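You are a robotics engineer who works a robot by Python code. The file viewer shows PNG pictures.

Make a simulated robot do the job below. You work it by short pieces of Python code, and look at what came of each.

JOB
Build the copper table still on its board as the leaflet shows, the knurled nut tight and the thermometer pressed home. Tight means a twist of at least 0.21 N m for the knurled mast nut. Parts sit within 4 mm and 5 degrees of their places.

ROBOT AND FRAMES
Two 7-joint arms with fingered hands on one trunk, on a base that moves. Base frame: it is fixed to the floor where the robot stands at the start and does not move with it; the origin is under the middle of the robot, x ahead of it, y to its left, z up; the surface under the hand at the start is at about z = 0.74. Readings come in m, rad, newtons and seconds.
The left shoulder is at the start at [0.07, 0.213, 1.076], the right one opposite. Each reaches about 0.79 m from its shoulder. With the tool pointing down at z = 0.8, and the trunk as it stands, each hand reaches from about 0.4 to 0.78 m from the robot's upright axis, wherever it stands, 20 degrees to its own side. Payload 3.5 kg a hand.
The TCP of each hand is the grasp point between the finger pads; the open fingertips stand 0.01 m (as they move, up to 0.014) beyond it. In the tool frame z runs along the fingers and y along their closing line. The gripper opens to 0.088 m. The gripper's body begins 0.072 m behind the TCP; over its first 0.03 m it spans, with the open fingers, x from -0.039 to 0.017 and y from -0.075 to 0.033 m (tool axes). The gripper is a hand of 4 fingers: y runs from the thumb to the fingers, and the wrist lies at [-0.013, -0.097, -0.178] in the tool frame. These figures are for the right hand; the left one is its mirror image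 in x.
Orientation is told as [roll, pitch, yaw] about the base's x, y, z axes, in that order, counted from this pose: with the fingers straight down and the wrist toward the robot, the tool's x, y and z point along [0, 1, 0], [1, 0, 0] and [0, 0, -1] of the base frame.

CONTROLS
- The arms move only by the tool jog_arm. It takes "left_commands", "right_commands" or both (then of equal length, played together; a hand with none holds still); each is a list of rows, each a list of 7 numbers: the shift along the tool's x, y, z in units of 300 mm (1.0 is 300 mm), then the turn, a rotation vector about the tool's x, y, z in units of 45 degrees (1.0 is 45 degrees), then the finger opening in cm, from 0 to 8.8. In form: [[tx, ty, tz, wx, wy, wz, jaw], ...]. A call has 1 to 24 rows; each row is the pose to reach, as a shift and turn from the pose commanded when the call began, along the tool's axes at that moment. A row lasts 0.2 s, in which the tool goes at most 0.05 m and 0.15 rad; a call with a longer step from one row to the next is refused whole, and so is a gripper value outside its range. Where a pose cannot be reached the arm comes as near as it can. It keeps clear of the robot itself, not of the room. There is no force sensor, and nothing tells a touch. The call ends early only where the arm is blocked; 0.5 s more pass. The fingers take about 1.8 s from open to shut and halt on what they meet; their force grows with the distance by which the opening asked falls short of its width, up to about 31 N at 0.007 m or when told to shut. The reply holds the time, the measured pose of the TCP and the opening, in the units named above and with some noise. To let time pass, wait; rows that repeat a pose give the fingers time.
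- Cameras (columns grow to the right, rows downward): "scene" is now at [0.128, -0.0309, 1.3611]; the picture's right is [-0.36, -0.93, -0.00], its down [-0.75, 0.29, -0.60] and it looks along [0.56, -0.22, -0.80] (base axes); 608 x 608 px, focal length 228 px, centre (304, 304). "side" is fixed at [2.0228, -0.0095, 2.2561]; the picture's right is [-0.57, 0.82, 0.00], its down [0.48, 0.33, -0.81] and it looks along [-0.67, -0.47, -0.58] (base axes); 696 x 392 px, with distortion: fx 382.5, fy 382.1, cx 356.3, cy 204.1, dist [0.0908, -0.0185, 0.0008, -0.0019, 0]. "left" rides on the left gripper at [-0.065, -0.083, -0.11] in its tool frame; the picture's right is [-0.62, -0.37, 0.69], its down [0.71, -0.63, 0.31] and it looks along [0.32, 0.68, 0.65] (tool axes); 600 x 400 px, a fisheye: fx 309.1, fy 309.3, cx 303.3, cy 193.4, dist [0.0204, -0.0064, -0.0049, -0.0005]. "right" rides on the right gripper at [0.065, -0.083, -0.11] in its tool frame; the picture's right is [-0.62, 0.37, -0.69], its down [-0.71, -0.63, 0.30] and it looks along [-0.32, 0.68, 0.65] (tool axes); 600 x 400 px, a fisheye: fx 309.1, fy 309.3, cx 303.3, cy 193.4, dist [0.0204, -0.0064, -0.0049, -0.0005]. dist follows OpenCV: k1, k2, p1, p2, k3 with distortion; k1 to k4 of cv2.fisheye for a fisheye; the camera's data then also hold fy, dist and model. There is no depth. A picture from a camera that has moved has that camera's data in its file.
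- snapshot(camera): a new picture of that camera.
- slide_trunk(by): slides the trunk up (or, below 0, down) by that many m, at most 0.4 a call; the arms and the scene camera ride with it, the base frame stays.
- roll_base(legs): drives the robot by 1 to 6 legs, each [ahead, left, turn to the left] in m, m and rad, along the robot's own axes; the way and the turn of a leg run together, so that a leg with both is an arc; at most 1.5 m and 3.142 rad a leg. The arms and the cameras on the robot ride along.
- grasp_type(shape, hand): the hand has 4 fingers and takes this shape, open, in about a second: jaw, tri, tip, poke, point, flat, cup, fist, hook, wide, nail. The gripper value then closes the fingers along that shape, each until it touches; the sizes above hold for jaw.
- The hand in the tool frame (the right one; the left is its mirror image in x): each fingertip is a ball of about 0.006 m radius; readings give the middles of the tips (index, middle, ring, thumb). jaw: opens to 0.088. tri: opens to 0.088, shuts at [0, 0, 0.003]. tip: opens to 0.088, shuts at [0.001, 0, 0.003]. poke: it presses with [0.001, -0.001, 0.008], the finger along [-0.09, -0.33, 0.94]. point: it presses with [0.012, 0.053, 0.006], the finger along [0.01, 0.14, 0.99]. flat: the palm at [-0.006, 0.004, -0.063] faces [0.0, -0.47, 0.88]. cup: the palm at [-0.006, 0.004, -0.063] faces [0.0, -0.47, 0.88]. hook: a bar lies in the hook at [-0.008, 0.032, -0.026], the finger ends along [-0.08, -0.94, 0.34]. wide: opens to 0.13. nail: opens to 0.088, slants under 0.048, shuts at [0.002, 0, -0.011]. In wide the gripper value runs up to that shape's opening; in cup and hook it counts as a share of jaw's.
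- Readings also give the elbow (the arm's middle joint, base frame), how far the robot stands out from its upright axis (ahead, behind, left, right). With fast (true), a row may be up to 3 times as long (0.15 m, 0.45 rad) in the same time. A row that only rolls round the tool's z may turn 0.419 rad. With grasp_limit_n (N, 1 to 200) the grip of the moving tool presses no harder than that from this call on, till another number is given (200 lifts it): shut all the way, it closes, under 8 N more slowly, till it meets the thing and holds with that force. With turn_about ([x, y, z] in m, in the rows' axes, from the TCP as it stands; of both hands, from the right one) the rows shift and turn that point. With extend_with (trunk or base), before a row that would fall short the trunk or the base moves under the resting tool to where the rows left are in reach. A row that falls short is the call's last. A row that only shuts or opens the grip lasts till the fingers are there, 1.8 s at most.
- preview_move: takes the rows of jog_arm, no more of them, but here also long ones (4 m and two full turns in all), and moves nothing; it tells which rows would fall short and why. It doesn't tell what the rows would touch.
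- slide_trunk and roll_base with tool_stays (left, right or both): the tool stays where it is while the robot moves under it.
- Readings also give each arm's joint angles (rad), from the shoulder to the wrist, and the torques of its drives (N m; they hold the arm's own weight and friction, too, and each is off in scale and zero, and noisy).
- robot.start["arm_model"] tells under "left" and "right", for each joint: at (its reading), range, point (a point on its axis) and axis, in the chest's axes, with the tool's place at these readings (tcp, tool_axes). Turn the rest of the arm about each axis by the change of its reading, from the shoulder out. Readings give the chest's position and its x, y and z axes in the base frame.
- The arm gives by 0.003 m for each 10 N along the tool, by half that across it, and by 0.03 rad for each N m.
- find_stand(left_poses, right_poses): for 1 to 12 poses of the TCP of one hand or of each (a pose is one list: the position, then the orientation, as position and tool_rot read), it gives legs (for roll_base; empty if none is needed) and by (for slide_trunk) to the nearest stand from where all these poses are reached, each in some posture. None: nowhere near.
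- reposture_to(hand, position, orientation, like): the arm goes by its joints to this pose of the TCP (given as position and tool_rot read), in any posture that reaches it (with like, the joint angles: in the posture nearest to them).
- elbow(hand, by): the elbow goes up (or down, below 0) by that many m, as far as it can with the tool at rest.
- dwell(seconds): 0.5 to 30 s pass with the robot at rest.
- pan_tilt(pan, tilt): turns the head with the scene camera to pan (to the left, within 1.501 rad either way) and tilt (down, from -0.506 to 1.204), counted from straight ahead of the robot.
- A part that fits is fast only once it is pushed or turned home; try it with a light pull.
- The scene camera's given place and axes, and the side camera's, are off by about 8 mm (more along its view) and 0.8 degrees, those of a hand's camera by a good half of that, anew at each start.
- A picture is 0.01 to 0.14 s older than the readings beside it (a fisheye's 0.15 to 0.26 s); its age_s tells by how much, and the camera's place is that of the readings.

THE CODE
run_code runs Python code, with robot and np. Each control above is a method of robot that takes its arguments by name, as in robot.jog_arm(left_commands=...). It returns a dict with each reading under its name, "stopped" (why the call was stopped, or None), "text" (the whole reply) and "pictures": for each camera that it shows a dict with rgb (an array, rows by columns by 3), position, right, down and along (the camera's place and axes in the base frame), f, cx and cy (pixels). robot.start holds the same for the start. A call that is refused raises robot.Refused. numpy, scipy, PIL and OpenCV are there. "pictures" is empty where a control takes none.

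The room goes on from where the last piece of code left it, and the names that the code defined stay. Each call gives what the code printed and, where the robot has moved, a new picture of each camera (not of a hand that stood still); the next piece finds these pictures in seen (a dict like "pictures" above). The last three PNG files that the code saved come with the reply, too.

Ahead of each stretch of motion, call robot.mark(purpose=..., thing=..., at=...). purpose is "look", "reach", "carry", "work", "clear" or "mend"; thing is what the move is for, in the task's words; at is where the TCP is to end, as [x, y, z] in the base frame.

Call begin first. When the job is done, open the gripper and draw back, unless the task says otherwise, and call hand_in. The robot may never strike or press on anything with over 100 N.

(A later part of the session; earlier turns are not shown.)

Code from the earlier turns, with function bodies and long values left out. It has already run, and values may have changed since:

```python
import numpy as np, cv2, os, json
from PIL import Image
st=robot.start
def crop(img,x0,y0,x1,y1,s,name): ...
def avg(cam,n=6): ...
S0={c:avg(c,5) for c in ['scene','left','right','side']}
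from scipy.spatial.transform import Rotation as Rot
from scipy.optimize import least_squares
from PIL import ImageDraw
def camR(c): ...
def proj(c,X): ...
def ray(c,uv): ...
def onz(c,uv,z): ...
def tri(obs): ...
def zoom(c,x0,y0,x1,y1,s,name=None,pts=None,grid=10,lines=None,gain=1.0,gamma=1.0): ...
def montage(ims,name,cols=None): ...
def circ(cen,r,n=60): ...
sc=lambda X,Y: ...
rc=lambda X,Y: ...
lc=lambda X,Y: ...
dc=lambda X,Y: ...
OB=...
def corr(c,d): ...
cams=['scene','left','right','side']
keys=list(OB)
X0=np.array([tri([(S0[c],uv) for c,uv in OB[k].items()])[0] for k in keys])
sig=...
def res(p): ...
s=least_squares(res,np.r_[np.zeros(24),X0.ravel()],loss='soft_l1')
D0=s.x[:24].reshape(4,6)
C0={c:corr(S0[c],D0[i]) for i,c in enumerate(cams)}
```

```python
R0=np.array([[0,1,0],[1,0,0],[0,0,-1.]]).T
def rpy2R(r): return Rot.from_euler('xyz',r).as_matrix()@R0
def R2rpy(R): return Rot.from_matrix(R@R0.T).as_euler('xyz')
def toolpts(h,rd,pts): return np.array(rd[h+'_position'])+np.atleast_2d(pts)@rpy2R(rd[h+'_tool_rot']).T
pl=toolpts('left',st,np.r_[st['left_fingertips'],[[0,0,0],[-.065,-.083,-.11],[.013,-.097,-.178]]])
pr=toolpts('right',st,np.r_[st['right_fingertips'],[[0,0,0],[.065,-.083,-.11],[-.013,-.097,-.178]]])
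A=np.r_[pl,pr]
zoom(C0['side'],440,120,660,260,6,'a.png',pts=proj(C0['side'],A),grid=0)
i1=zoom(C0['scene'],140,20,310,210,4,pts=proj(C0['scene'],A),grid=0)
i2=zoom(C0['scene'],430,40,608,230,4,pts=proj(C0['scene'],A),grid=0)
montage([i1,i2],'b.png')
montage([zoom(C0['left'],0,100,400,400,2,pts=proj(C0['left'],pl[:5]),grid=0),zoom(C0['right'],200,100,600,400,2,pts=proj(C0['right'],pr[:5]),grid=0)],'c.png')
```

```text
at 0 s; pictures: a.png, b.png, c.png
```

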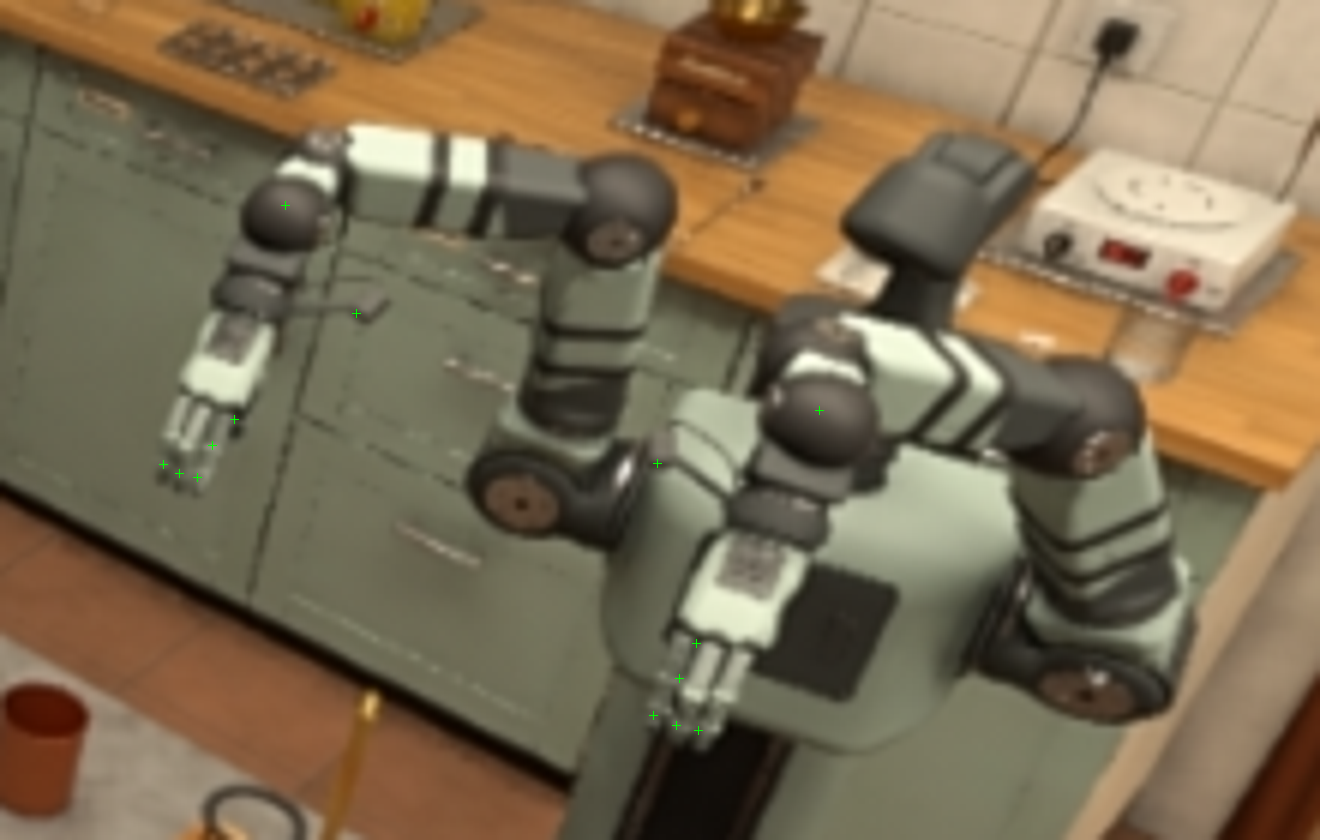

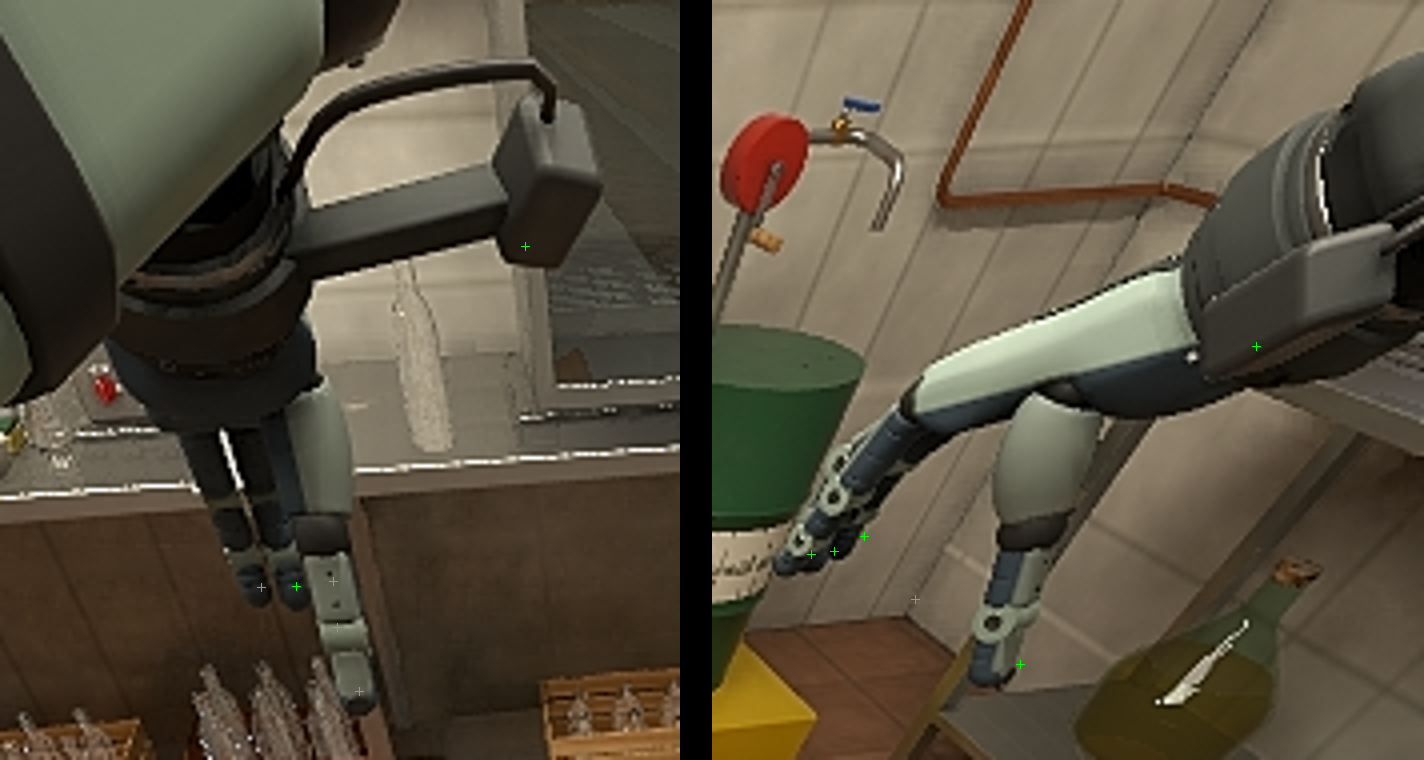

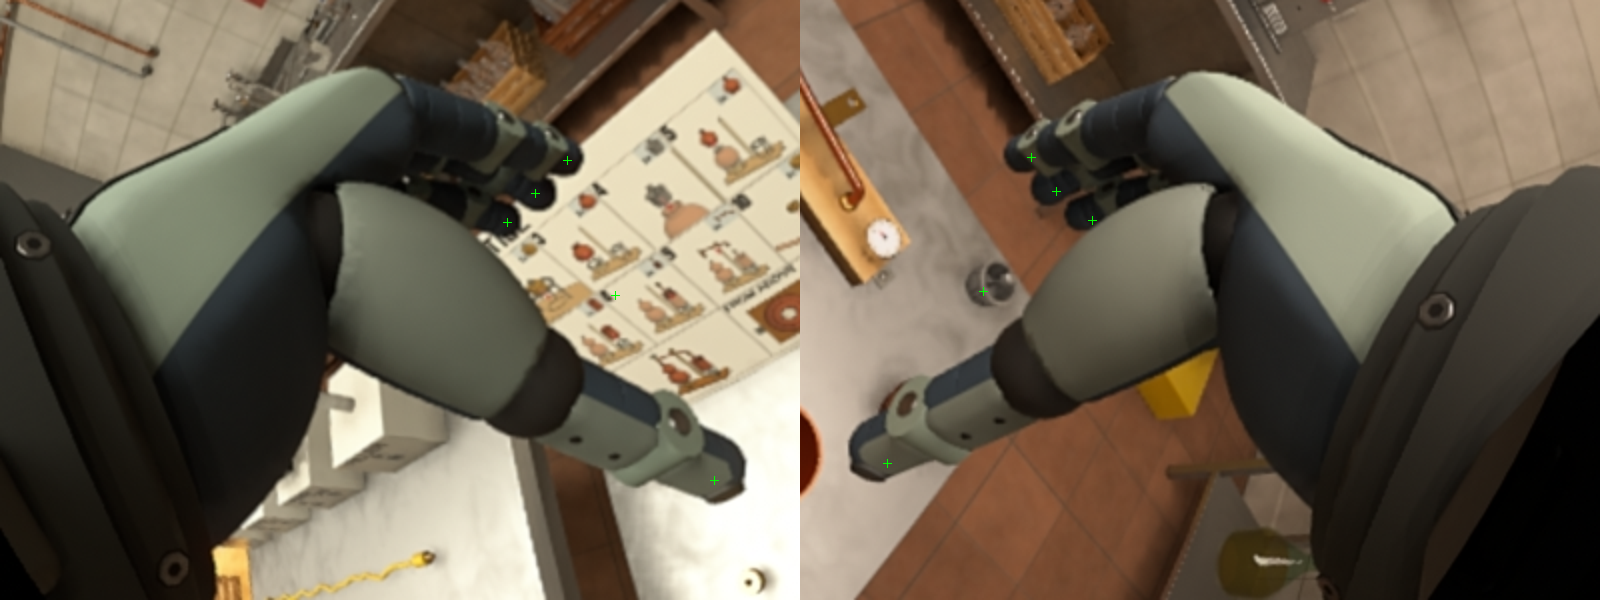

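```python
s4=lambda x0,y0,X,Y,s:(x0+(X+.5)/s-.5,y0+(Y+.5)/s-.5)
KN=[('scene',pl[3],s4(140,20,355,697,4),1.),('scene',pl[1],s4(140,20,293,596,4),1.),('scene',pl[2],s4(140,20,256,594,4),1.),
('scene',pr[0],s4(430,40,785-712,565,4),1.),('scene',pr[1],s4(430,40,812-712,557,4),1.),('scene',pr[2],s4(430,40,842-712,548,4),1.),('scene',pr[3],s4(430,40,990-712,672,4),1.),
('left',pl[0],s4(0,100,563,158,2),2.5),('left',pl[1],s4(0,100,536,192,2),2.5),('left',pl[2],s4(0,100,502,220,2),2.5),('left',pl[3],s4(0,100,718,478,2),4),
('right',pr[0],s4(200,100,222,155,2),2.5),('right',pr[1],s4(200,100,251,188,2),2.5),('right',pr[2],s4(200,100,284,213,2),2.5),('right',pr[3],s4(200,100,74,457,2),4)]
def res2(p):
    r=list(res(p)); D=p[:24].reshape(4,6); C={c:corr(S0[c],D[i]) for i,c in enumerate(cams)}
    for c,X,uv,sg in KN: r+=list((proj(C[c],X)[0]-uv)/sg)
    return np.array(r)
s=least_squares(res2,s.x,loss='soft_l1')
D0=s.x[:24].reshape(4,6); print(np.round(D0[:,:3]*1000,1),np.round(np.degrees(D0[:,3:]),2))
C0={c:corr(S0[c],D0[i]) for i,c in enumerate(cams)}
W0={}
for k,o in OB.items():
    X,r=tri([(C0[c],uv) for c,uv in o.items()]); W0[k]=X; print(k,np.round(X,4),np.abs(r).max())
for c,X,uv,sg in KN: print(c,np.round(proj(C0[c],X)[0]-uv,1))
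def views(C,X,half,name,cams_=None,size=420,lines=None,pts=None,grid=0,cols=None,gamma=1.0):
    ims=[]
    for c in (C.values() if isinstance(C,dict) else C):
        u,v=proj(c,X)[0]; d=np.linalg.norm(X-c['position']); h=max(4,int(half/d*c['f']*(1.3 if c.get('model') is None else 1)))
        if not(0<u<c['rgb'].shape[1] and 0<v<c['rgb'].shape[0]): continue
        ims.append(zoom(c,u-h,v-h,u+h,v+h,size/(2*h),grid=grid,gamma=gamma,lines=None if lines is None else [proj(c,L) for L in lines],pts=None if pts is None else proj(c,pts)))
    if name: montage(ims,name,cols)
    return ims
montage(views(C0,W0['wick']-[0,0,.02],.055,None,size=380)+views(C0,W0['glass']-[0,0,.02],.055,None,size=380)+views(C0,W0['basketknob']-[0,0,.02],.055,None,size=380),'a.png',4)
```

```text
[[-1.7 -2.2 -6.1]
 [ 2.3  1.5  0.6]
 [ 6.3  2.2 -7.9]
 [ 2.8 -1.  -1. ]] [[ 0.41 -0.81  0.29]
 [ 0.23  0.8  -0.01]
 [-0.11 -0.33  0.08]
 [-0.    0.44 -0.43]]
masttop [ 0.4734 -0.2334  1.0728] 1.5
mastbase [ 0.4696 -0.2343  0.7573] 0.6
b_fl [ 0.5314 -0.0634  0.7552] 0.3
b_nl [ 0.3879 -0.034   0.7537] 0.4
b_nr [ 0.3208 -0.3637  0.7574] 0.3
b_fr [ 0.4636 -0.3928  0.7579] 0.2
tabL [ 0.4627 -0.0349  0.7399] 0.1
tabR [ 0.3881 -0.3909  0.7492] 0.6
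ringL [ 0.4432 -0.126   0.8286] 0.7
ringR [ 0.4065 -0.3064  0.8491] 0.3
coiltop [ 0.692  -0.2115  0.9347] 0.4
well [ 0.6768 -0.2839  0.8358] 0.3
dial [ 0.6296 -0.5136  0.7871] 0.5
wick [ 0.7991 -0.1839  0.7905] 0.6
hole [ 0.7034 -0.3937  0.8081] 0.0
basketknob [ 0.7082 -0.6635  0.7915] 0.0
cooler [ 0.3769 -0.5164  0.8493] 0.4
headtop [ 0.5127 -0.6584  0.8407] 0.6
pot [0.4827 0.0749 0.8508] 0.4
nut [0.4836 0.25   0.7541] 0.3
glass [ 0.5353 -0.3805  0.7976] 0.8
scene [-0.5  0.4]
scene [-0.3 -0.6]
scene [0.5 0.3]
scene [ 1.4 -0.6]
scene [0.3 0.8]
scene [ 0.3 -0.6]
scene [ 0.6 -0. ]
left [1.8 1.2]
left [-0.4  0.2]
left [2.7 0.8]
left [-4.1 -4.2]
right [ 0.4 -1.1]
right [-1.7 -1. ]
right [-0.7  0.6]
right [ 2.5 -5.5]
at 0 s; pictures: a.png
```

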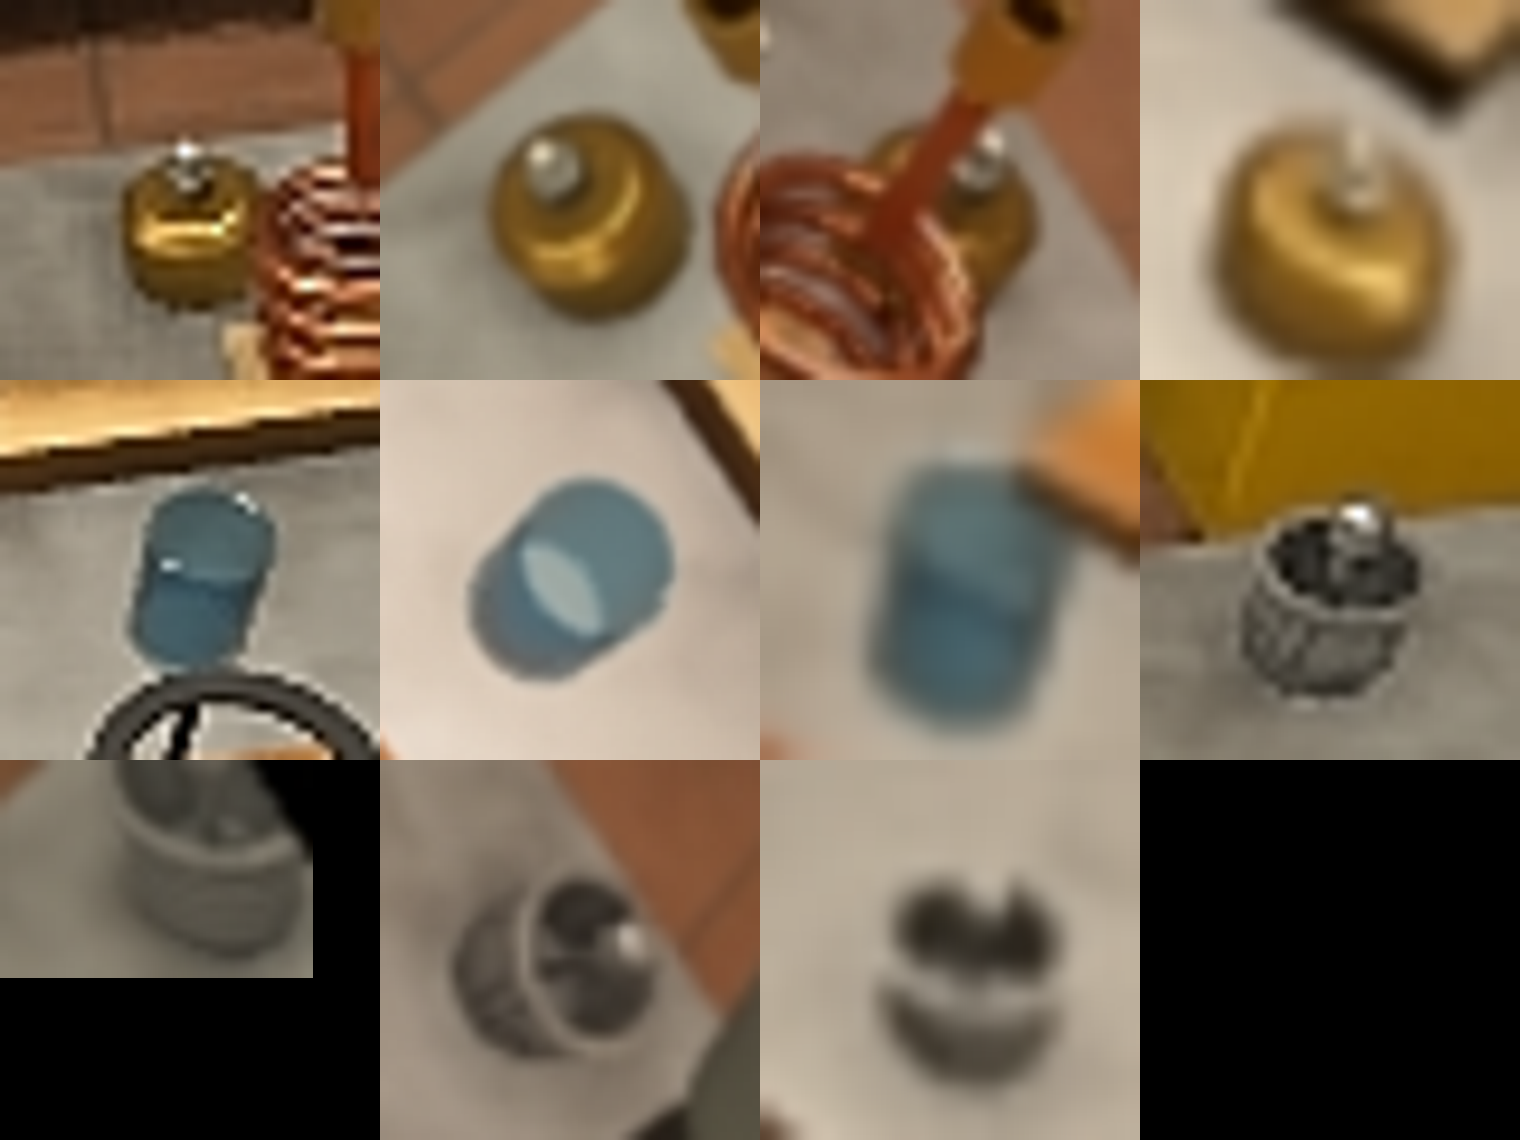

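```python
AM=st['arm_model']
def rodr(a,t):
    K=np.array([[0,-a[2],a[1]],[a[2],0,-a[0]],[-a[1],a[0],0]]); return np.eye(3)+np.sin(t)*K+(1-np.cos(t))*K@K
for h in AM:
    m=AM[h]; m['A']=np.array(m['axis'],float); m['A']/=np.linalg.norm(m['A'],axis=1)[:,None]; m['P']=np.array(m['point']); m['q0']=np.array(m['at']); m['lim']=np.array(m['range'])
    U,_,Vt=np.linalg.svd(np.array(m['tool_axes']).T); m['R']=U@Vt; m['T']=np.array(m['tcp'])
def fk(h,q):
    m=AM[h]; R=np.eye(3); t=np.zeros(3); Ps=[];As=[]
    for i in range(7):
        Ps.append(R@m['P'][i]+t); As.append(R@m['A'][i])
        Ri=rodr(m['A'][i],q[i]-m['q0'][i]); t=t+R@(m['P'][i]-Ri@m['P'][i]); R=R@Ri
    return R@m['T']+t,R@m['R'],np.array(Ps),np.array(As)
def ik(h,p,R,q,it=60,center=0.02):
    m=AM[h]; q=np.array(q,float); lo,hi=m['lim'].T; mid=(lo+hi)/2; rng=(hi-lo)/2
    for k in range(it):
        t,Rt,Ps,As=fk(h,q); e=np.r_[p-t,0.3*Rot.from_matrix(R@Rt.T).as_rotvec()]
        J=np.r_[np.cross(As,t-Ps).T,0.3*As.T]
        act=np.ones(7)
        for _ in range(2):
            Jw=J*act; Ji=Jw.T@np.linalg.inv(Jw@Jw.T+2e-5*np.eye(6))
            g=-center*((q-mid)/rng)**5*act*(3 if k<it-10 else 0)
            dq=Ji@e+(np.eye(7)-Ji@Jw)@g
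            bad=((q+dq>hi-.02)&(dq>0))|((q+dq<lo+.02)&(dq<0))
            if not (bad&(act>0)).any(): break
            act=act*(~bad)
        dq*=min(1,.3/(np.abs(dq).max()+1e-9)); q=np.clip(q+dq,lo+.02,hi-.02)
        if np.linalg.norm(e)<2e-4 and np.abs(dq).max()<2e-3: break
    t,Rt,Ps,As=fk(h,q); e=np.linalg.norm(p-t)+0.3*np.linalg.norm(Rot.from_matrix(R@Rt.T).as_rotvec())
    return q,e
TH=np.radians(-11.5); Uv=np.array([np.cos(TH),np.sin(TH),0]); Vv=np.array([-np.sin(TH),np.cos(TH),0]); Zv=np.array([0,0,1.])
uvz=lambda X:np.array([X@Uv,X@Vv,X[2]]); xyz=lambda u,v,z:u*Uv+v*Vv+z*Zv
for k in W0: print(k,np.round(uvz(W0[k]),3))
def Rz(a): return rodr(Zv,a)
L=[circ(W0['ringL'],.0425),circ(W0['ringL'],.053),circ(np.r_[W0['ringL'][:2],.757],.029),circ(W0['ringR'],.034),circ(W0['ringR'],.045),circ(np.r_[W0['ringR'][:2],.757],.024)]
montage(views(C0,W0['ringL']-[0,0,.03],.09,None,size=480,lines=L)[:3]+views(C0,W0['ringR']-[0,0,.04],.09,None,size=480,lines=L),'a.png',3)
L=[circ(W0['pot'],.026),circ(np.r_[W0['pot'][:2],.79],.06),circ(W0['cooler'],.042),circ(np.r_[W0['cooler'][:2],.745],.042),circ(W0['headtop'],.01),circ(np.r_[W0['headtop'][:2],.785],.042),circ(np.r_[W0['headtop'][:2],.745],.025)]
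montage(views(C0,W0['pot']-[0,0,.05],.09,None,size=380,lines=L)+views(C0,W0['cooler']-[0,0,.05],.09,None,size=380,lines=L)+views(C0,W0['headtop']-[0,0,.05],.08,None,size=380,lines=L),'b.png',4)
```

```text
masttop [ 0.51  -0.134  1.073]
mastbase [ 0.507 -0.136  0.757]
b_fl [0.533 0.044 0.755]
b_nl [0.387 0.044 0.754]
b_nr [ 0.387 -0.292  0.757]
b_fr [ 0.533 -0.293  0.758]
tabL [0.46  0.058 0.74 ]
tabR [ 0.458 -0.306  0.749]
ringL [ 0.459 -0.035  0.829]
ringR [ 0.459 -0.219  0.849]
coiltop [ 0.72  -0.069  0.935]
well [ 0.72  -0.143  0.836]
dial [ 0.719 -0.378  0.787]
wick [ 0.82  -0.021  0.79 ]
hole [ 0.768 -0.246  0.808]
basketknob [ 0.826 -0.509  0.792]
cooler [ 0.472 -0.431  0.849]
headtop [ 0.634 -0.543  0.841]
pot [0.458 0.17  0.851]
nut [0.424 0.341 0.754]
glass [ 0.6   -0.266  0.798]
at 0 s; pictures: a.png, b.png
```

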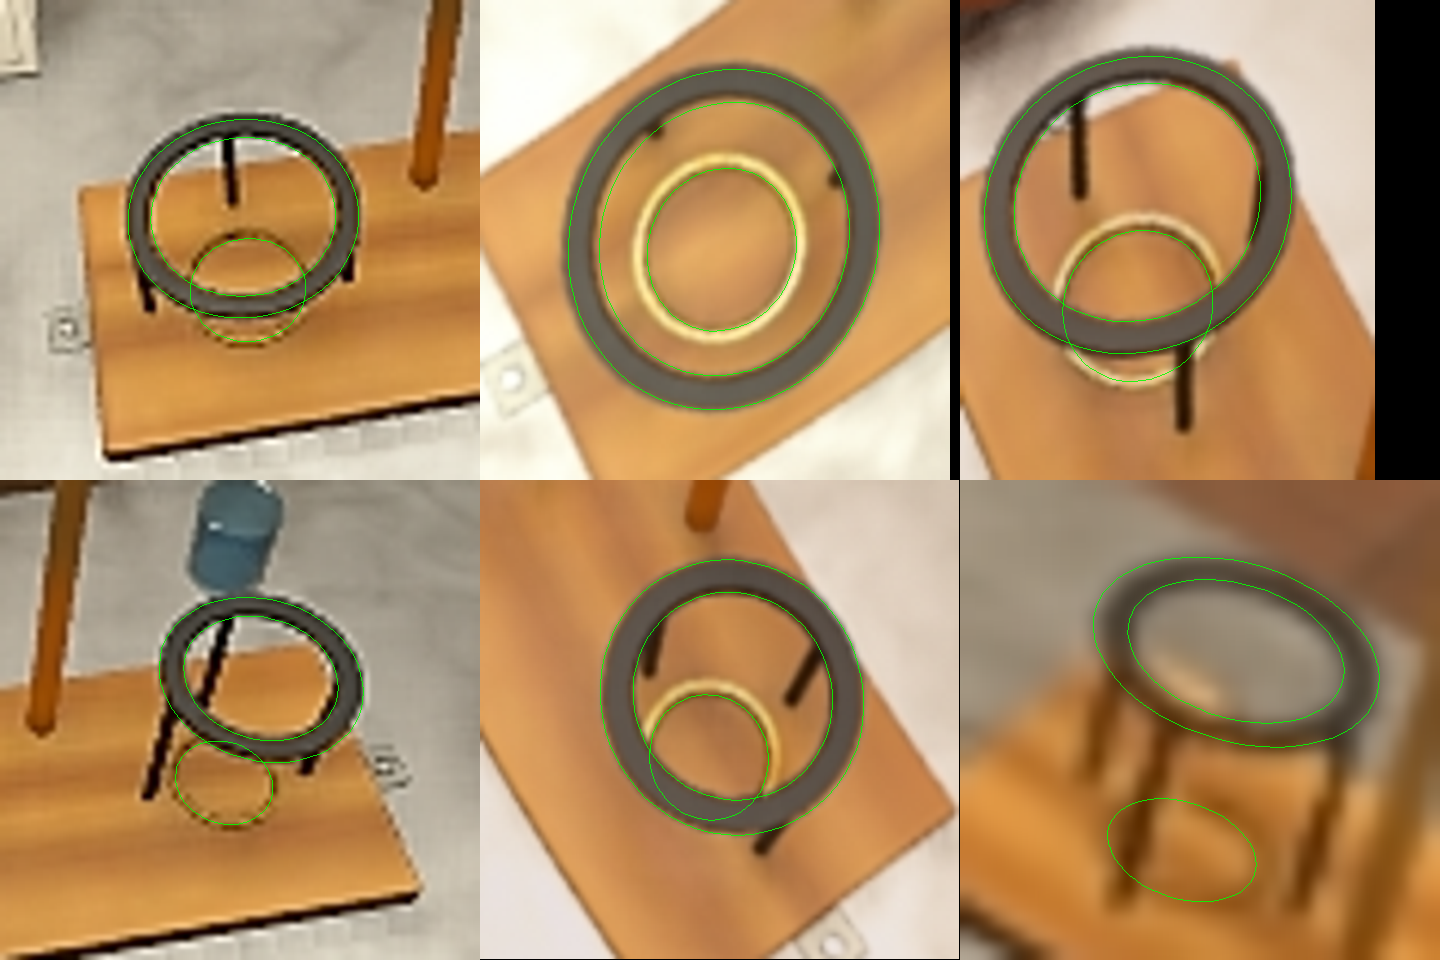

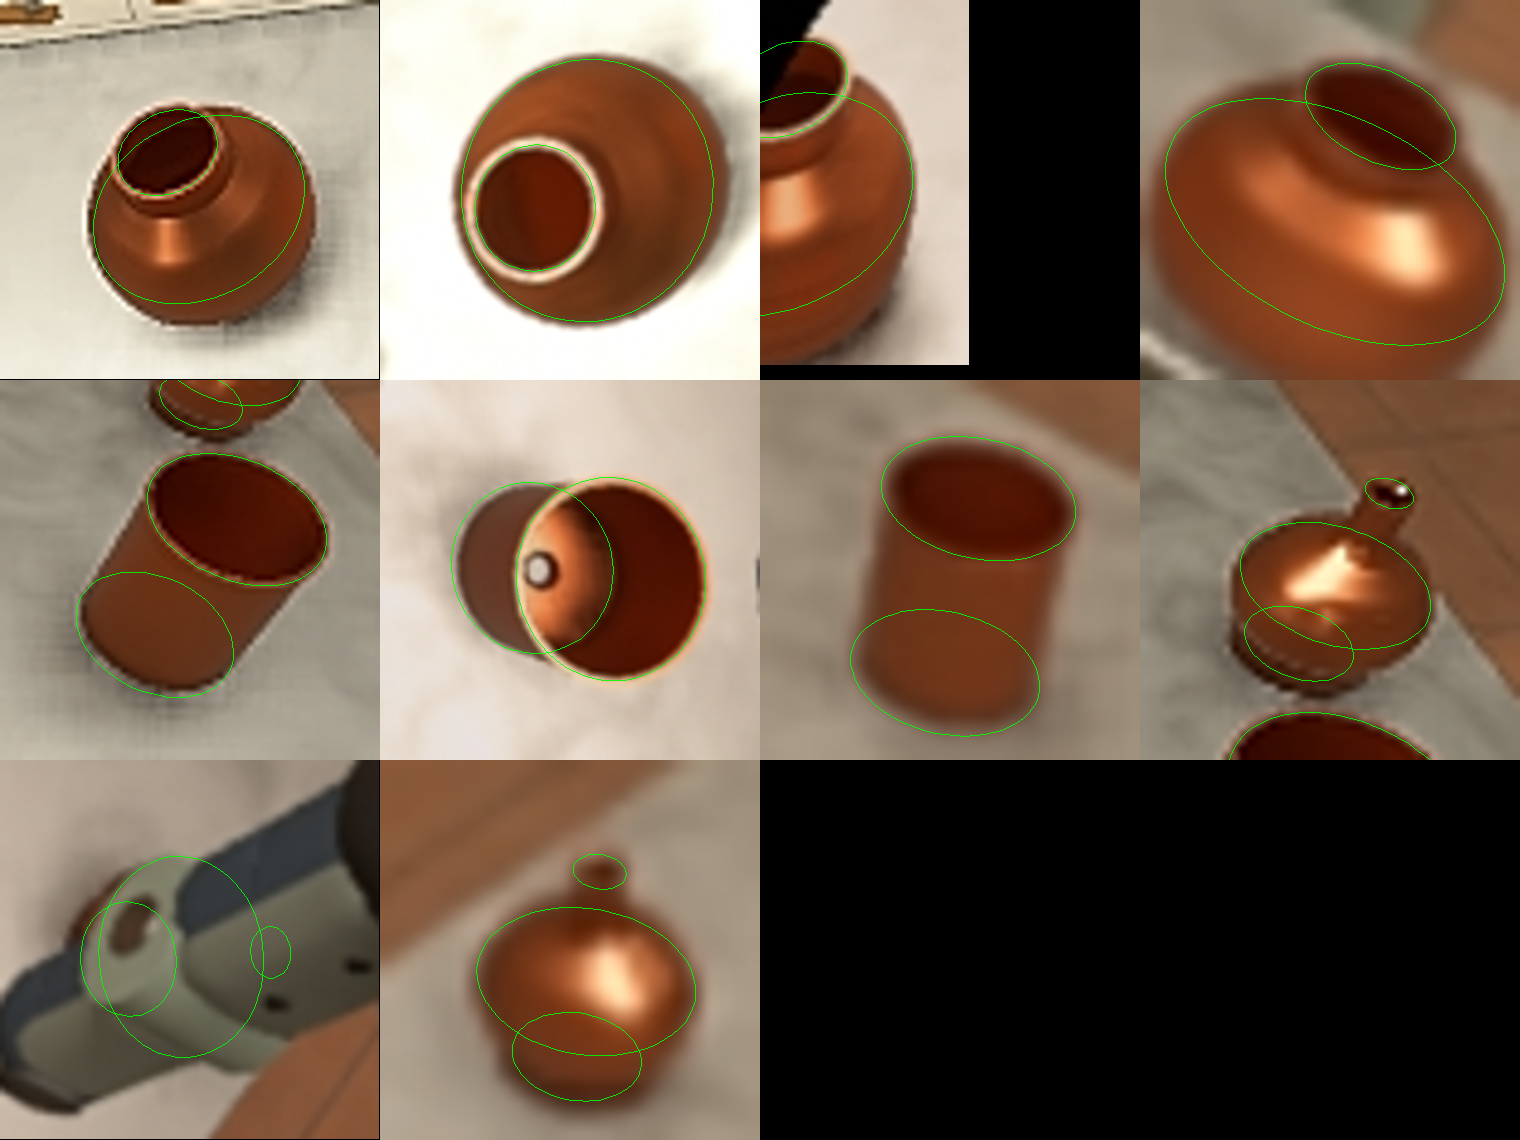

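```python
zoom(C0['right'],50,170,135,260,12,'a.png',grid=10)
zoom(C0['scene'],338,293,393,348,18,'b.png',grid=5)
zoom(C0['scene'],272,303,327,358,18,'c.png',grid=5)
```

```text
at 0 s; pictures: a.png, b.png, c.png
```

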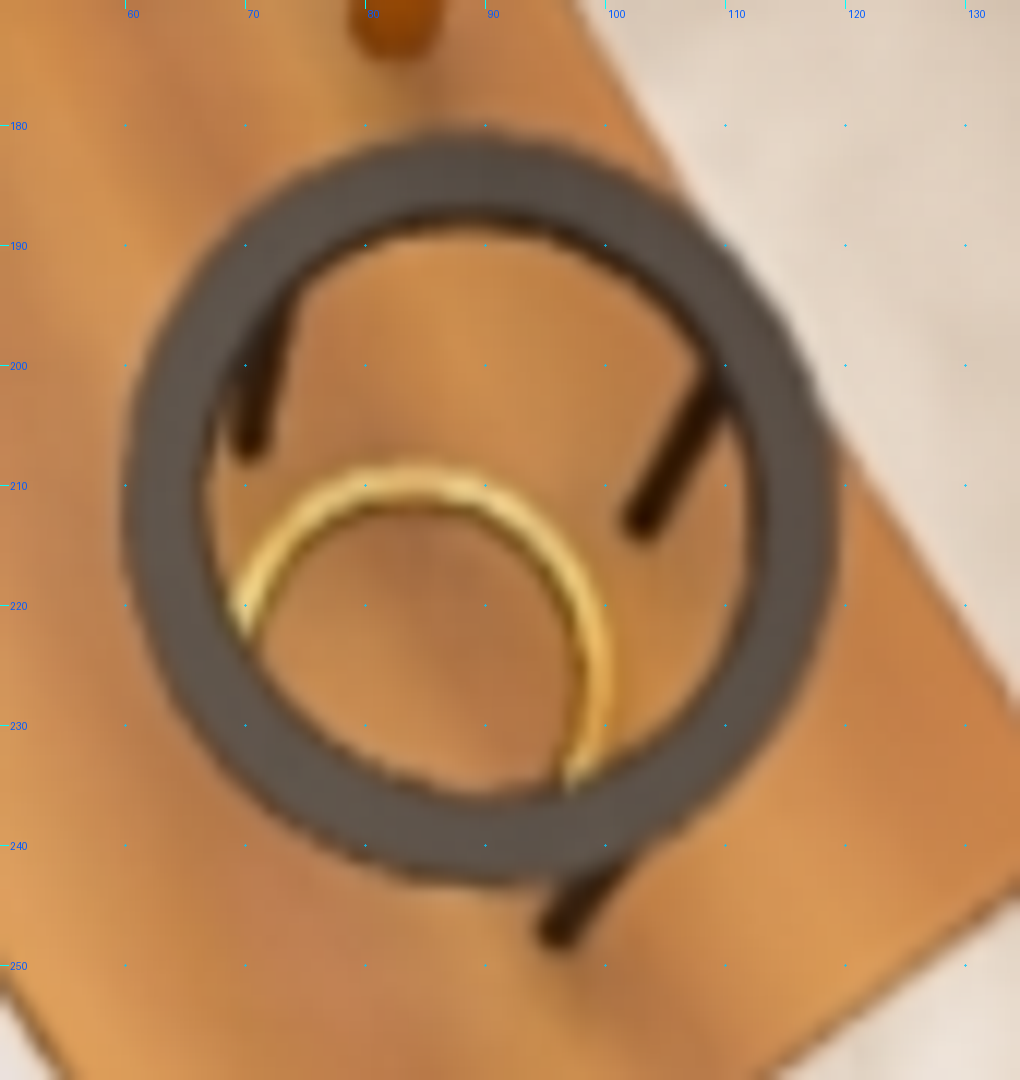

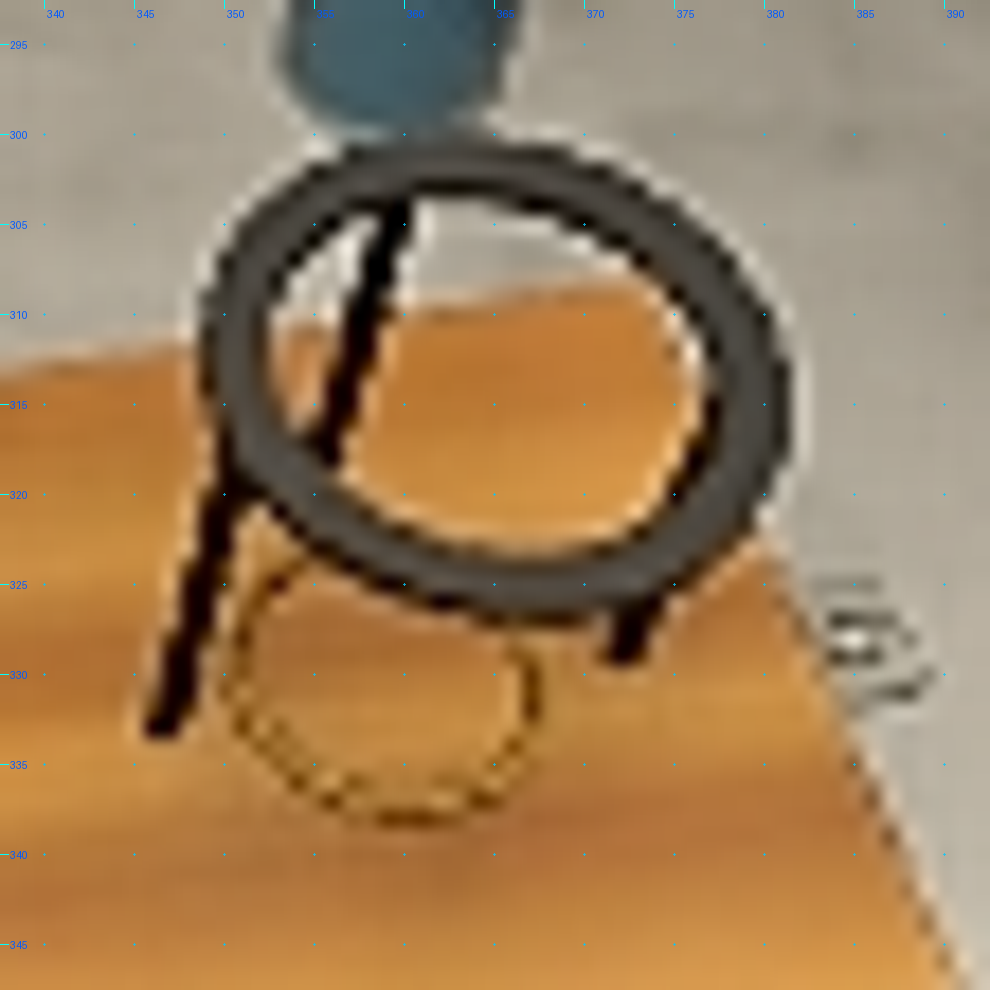

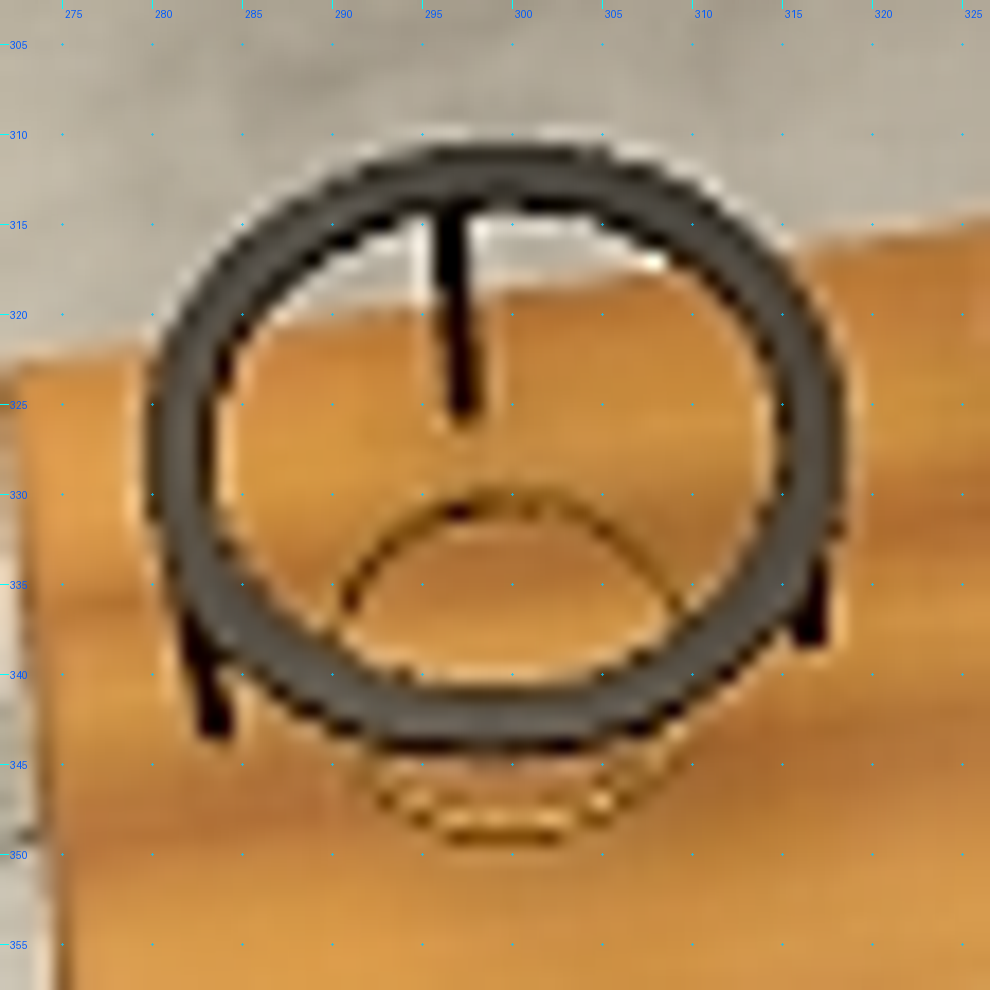

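```python
for p in onz(C0['right'],[(70.3,206.5),(103,213.2),(96,247)],.757): print('R',np.round(uvz(p)-uvz(W0['ringR']),4))
for p in onz(C0['scene'],[(346.5,332.6),(355.3,318),(372.3,328.6)],.757): print('R',np.round(uvz(p)-uvz(W0['ringR']),4))
for p in onz(C0['scene'],[(283.6,342.7),(297.2,325.3),(316.6,337.7)],.756): print('L',np.round(uvz(p)-uvz(W0['ringL']),4))
for p in onz(C0['right'],[rc(84,326),rc(157,489)],.756): print('L',np.round(uvz(p)-uvz(W0['ringL']),4))
g=W0['glass']; b=W0['wick']; k=W0['basketknob']
L=[circ(g,.021),circ(np.r_[g[:2],.745],.02),circ(np.r_[b[:2],.745],.026),circ(np.r_[b[:2],.768],.026),circ(np.r_[b[:2],.786],.0065),circ(np.r_[k[:2],.745],.022),circ(np.r_[k[:2],.775],.024),circ(k,.007)]
montage(views(C0,b-[0,0,.02],.055,None,size=380,lines=L)+views(C0,g-[0,0,.02],.055,None,size=380,lines=L)+views(C0,k-[0,0,.02],.055,None,size=380,lines=L),'a.png',4)
```

```text
R [-0.0029  0.0403 -0.0921]
R [ 0.0411  0.0004 -0.0921]
R [-0.0027 -0.0396 -0.0921]
R [-0.0002  0.0397 -0.0921]
R [ 0.047  -0.0026 -0.0921]
R [-0.     -0.0426 -0.0921]
L [-0.0011  0.0495 -0.0726]
L [ 0.0524  0.0006 -0.0726]
L [-0.0013 -0.0509 -0.0726]
L [-0.0029  0.0527 -0.0726]
L [-0.003  -0.0484 -0.0726]
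at 0 s; pictures: a.png
```

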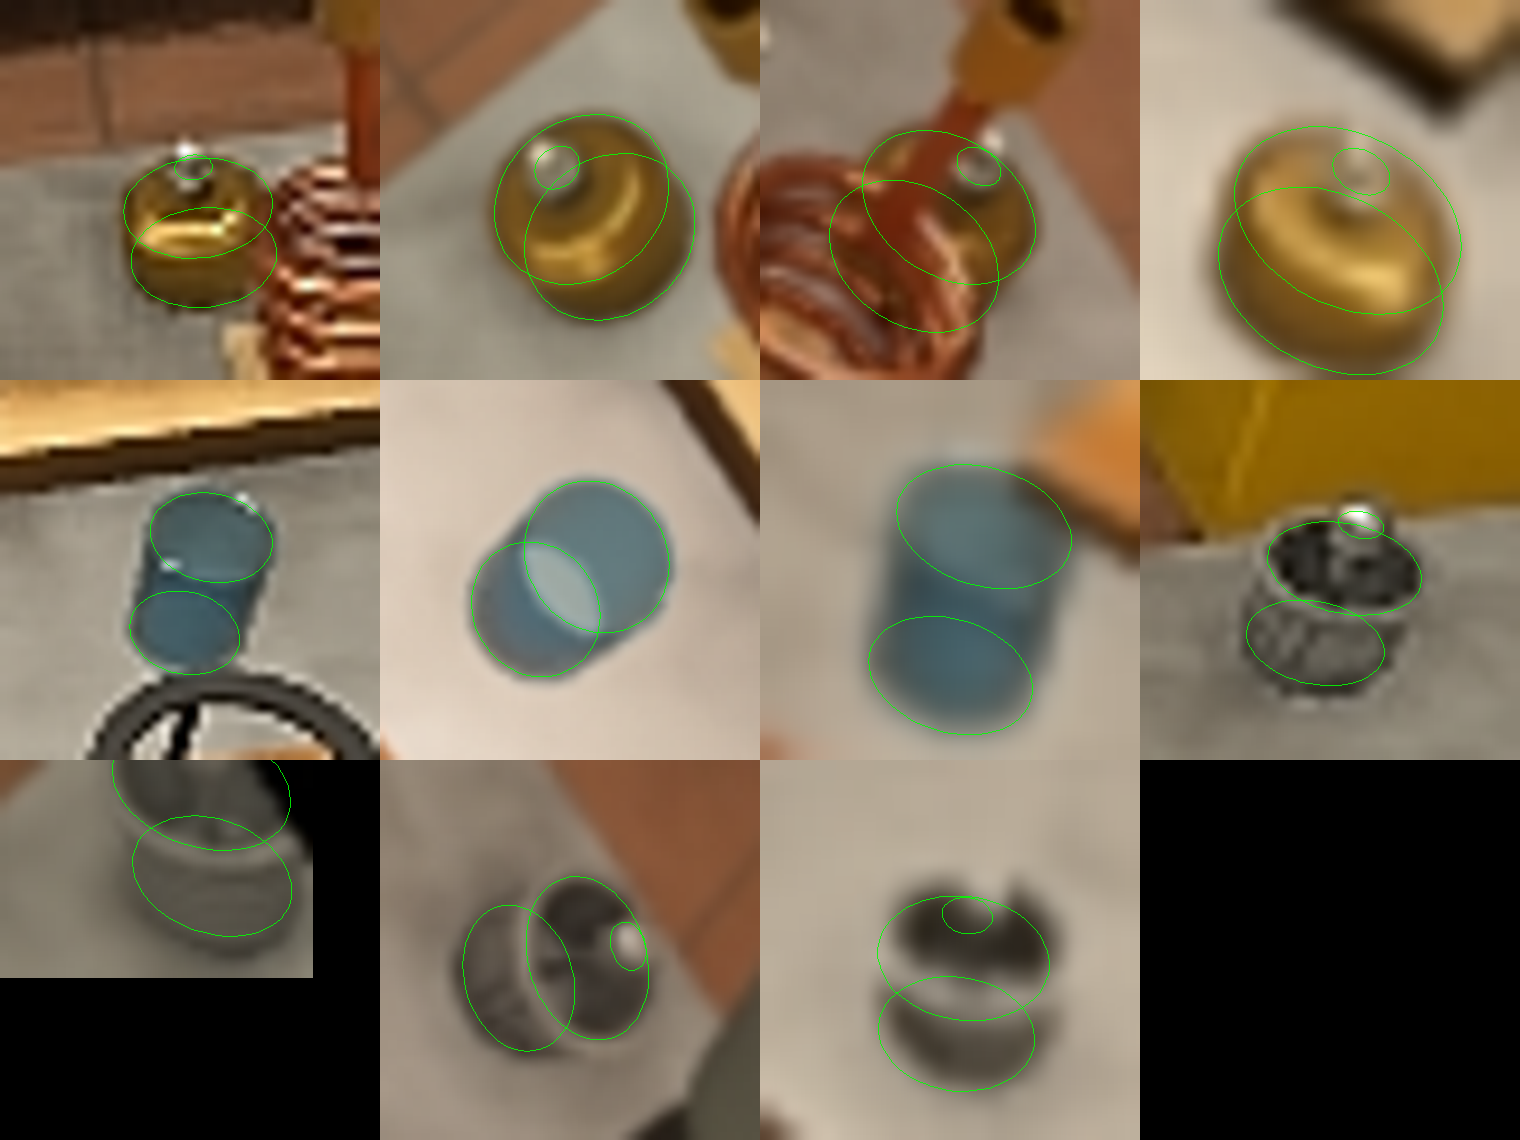

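```python
def seg(a,b,ra,rb,n): return [np.r_[np.array(a)+(np.array(b)-np.array(a))*t,ra+(rb-ra)*t] for t in np.linspace(0,1,n)]
def hand_spheres(h,op=0.088):
    S=[]; w=op/2+.006; f=op/0.088
    for x0,x1 in [(0.005,0.008),(-0.009,-0.010),(-0.023,-0.029)]:
        K=(x1,0.016,-0.06); Pp=((x0+x1)/2,0.027+0.02*f,-0.024-0.008*f); T=(x0,w,0.003)
        S+=seg(K,Pp,.009,.0075,5)+seg(Pp,T,.0075,.006,5)[1:]
    B=(0.004,-0.035,-0.075); M=(0.002,-0.024-0.021*f,-0.034); T=(0,-w,0.002)
    S+=seg(B,M,.017,.010,5)+seg(M,T,.009,.007,5)[1:]
    for x in (-0.024,-0.01,0.004): S+=seg((x,0.01,-0.066),(x,-0.03,-0.095),.013,.017,4)
    S+=seg((-.013,-.048,-.113),(-.013,-.097,-.178),.034,.037,5)
    ca=np.array([-0.32,0.68,0.65]); c0=np.array([0.065,-0.083,-0.11])
    S+=seg(c0-ca*.003,c0-ca*.016,.017,.019,2)+seg((0.015,-.062,-.128),c0-ca*.012,.009,.009,5)
    S=np.array(S)
    if h=='left': S[:,0]*=-1
    return S
def sph_lines(c,Pw,r):
    out=[]
    for p,rr in zip(Pw,r):
        d=p-c['position']; D=np.linalg.norm(d); d/=D
        if D<rr*1.05 or d@c['along']<0.1: continue
        a=np.cross(d,[0,0,1.]); a/=np.linalg.norm(a); b=np.cross(d,a); t=np.linspace(0,2*np.pi,30)
        out.append(proj(c,p+rr/np.sqrt(1-(rr/D)**2)*(np.outer(np.cos(t),a)+np.outer(np.sin(t),b))))
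    return out
def hand_lines(c,h,rd,op=None):
    S=hand_spheres(h,rd[h+'_gripper_width'] if op is None else op); return sph_lines(c,toolpts(h,rd,S[:,:3]),S[:,3])
zoom(C0['side'],440,120,660,260,6,'a.png',grid=0,lines=hand_lines(C0['side'],'left',st)+hand_lines(C0['side'],'right',st))
i1=zoom(C0['scene'],140,20,310,220,4.4,grid=0,lines=hand_lines(C0['scene'],'left',st))
i2=zoom(C0['scene'],430,40,608,230,4.4,grid=0,lines=hand_lines(C0['scene'],'right',st))
montage([i1,i2],'b.png')
zoom(C0['right'],200,100,600,400,3,'c.png',grid=0,lines=hand_lines(C0['right'],'right',st))
```

```text
at 0 s; pictures: a.png, b.png, c.png
```

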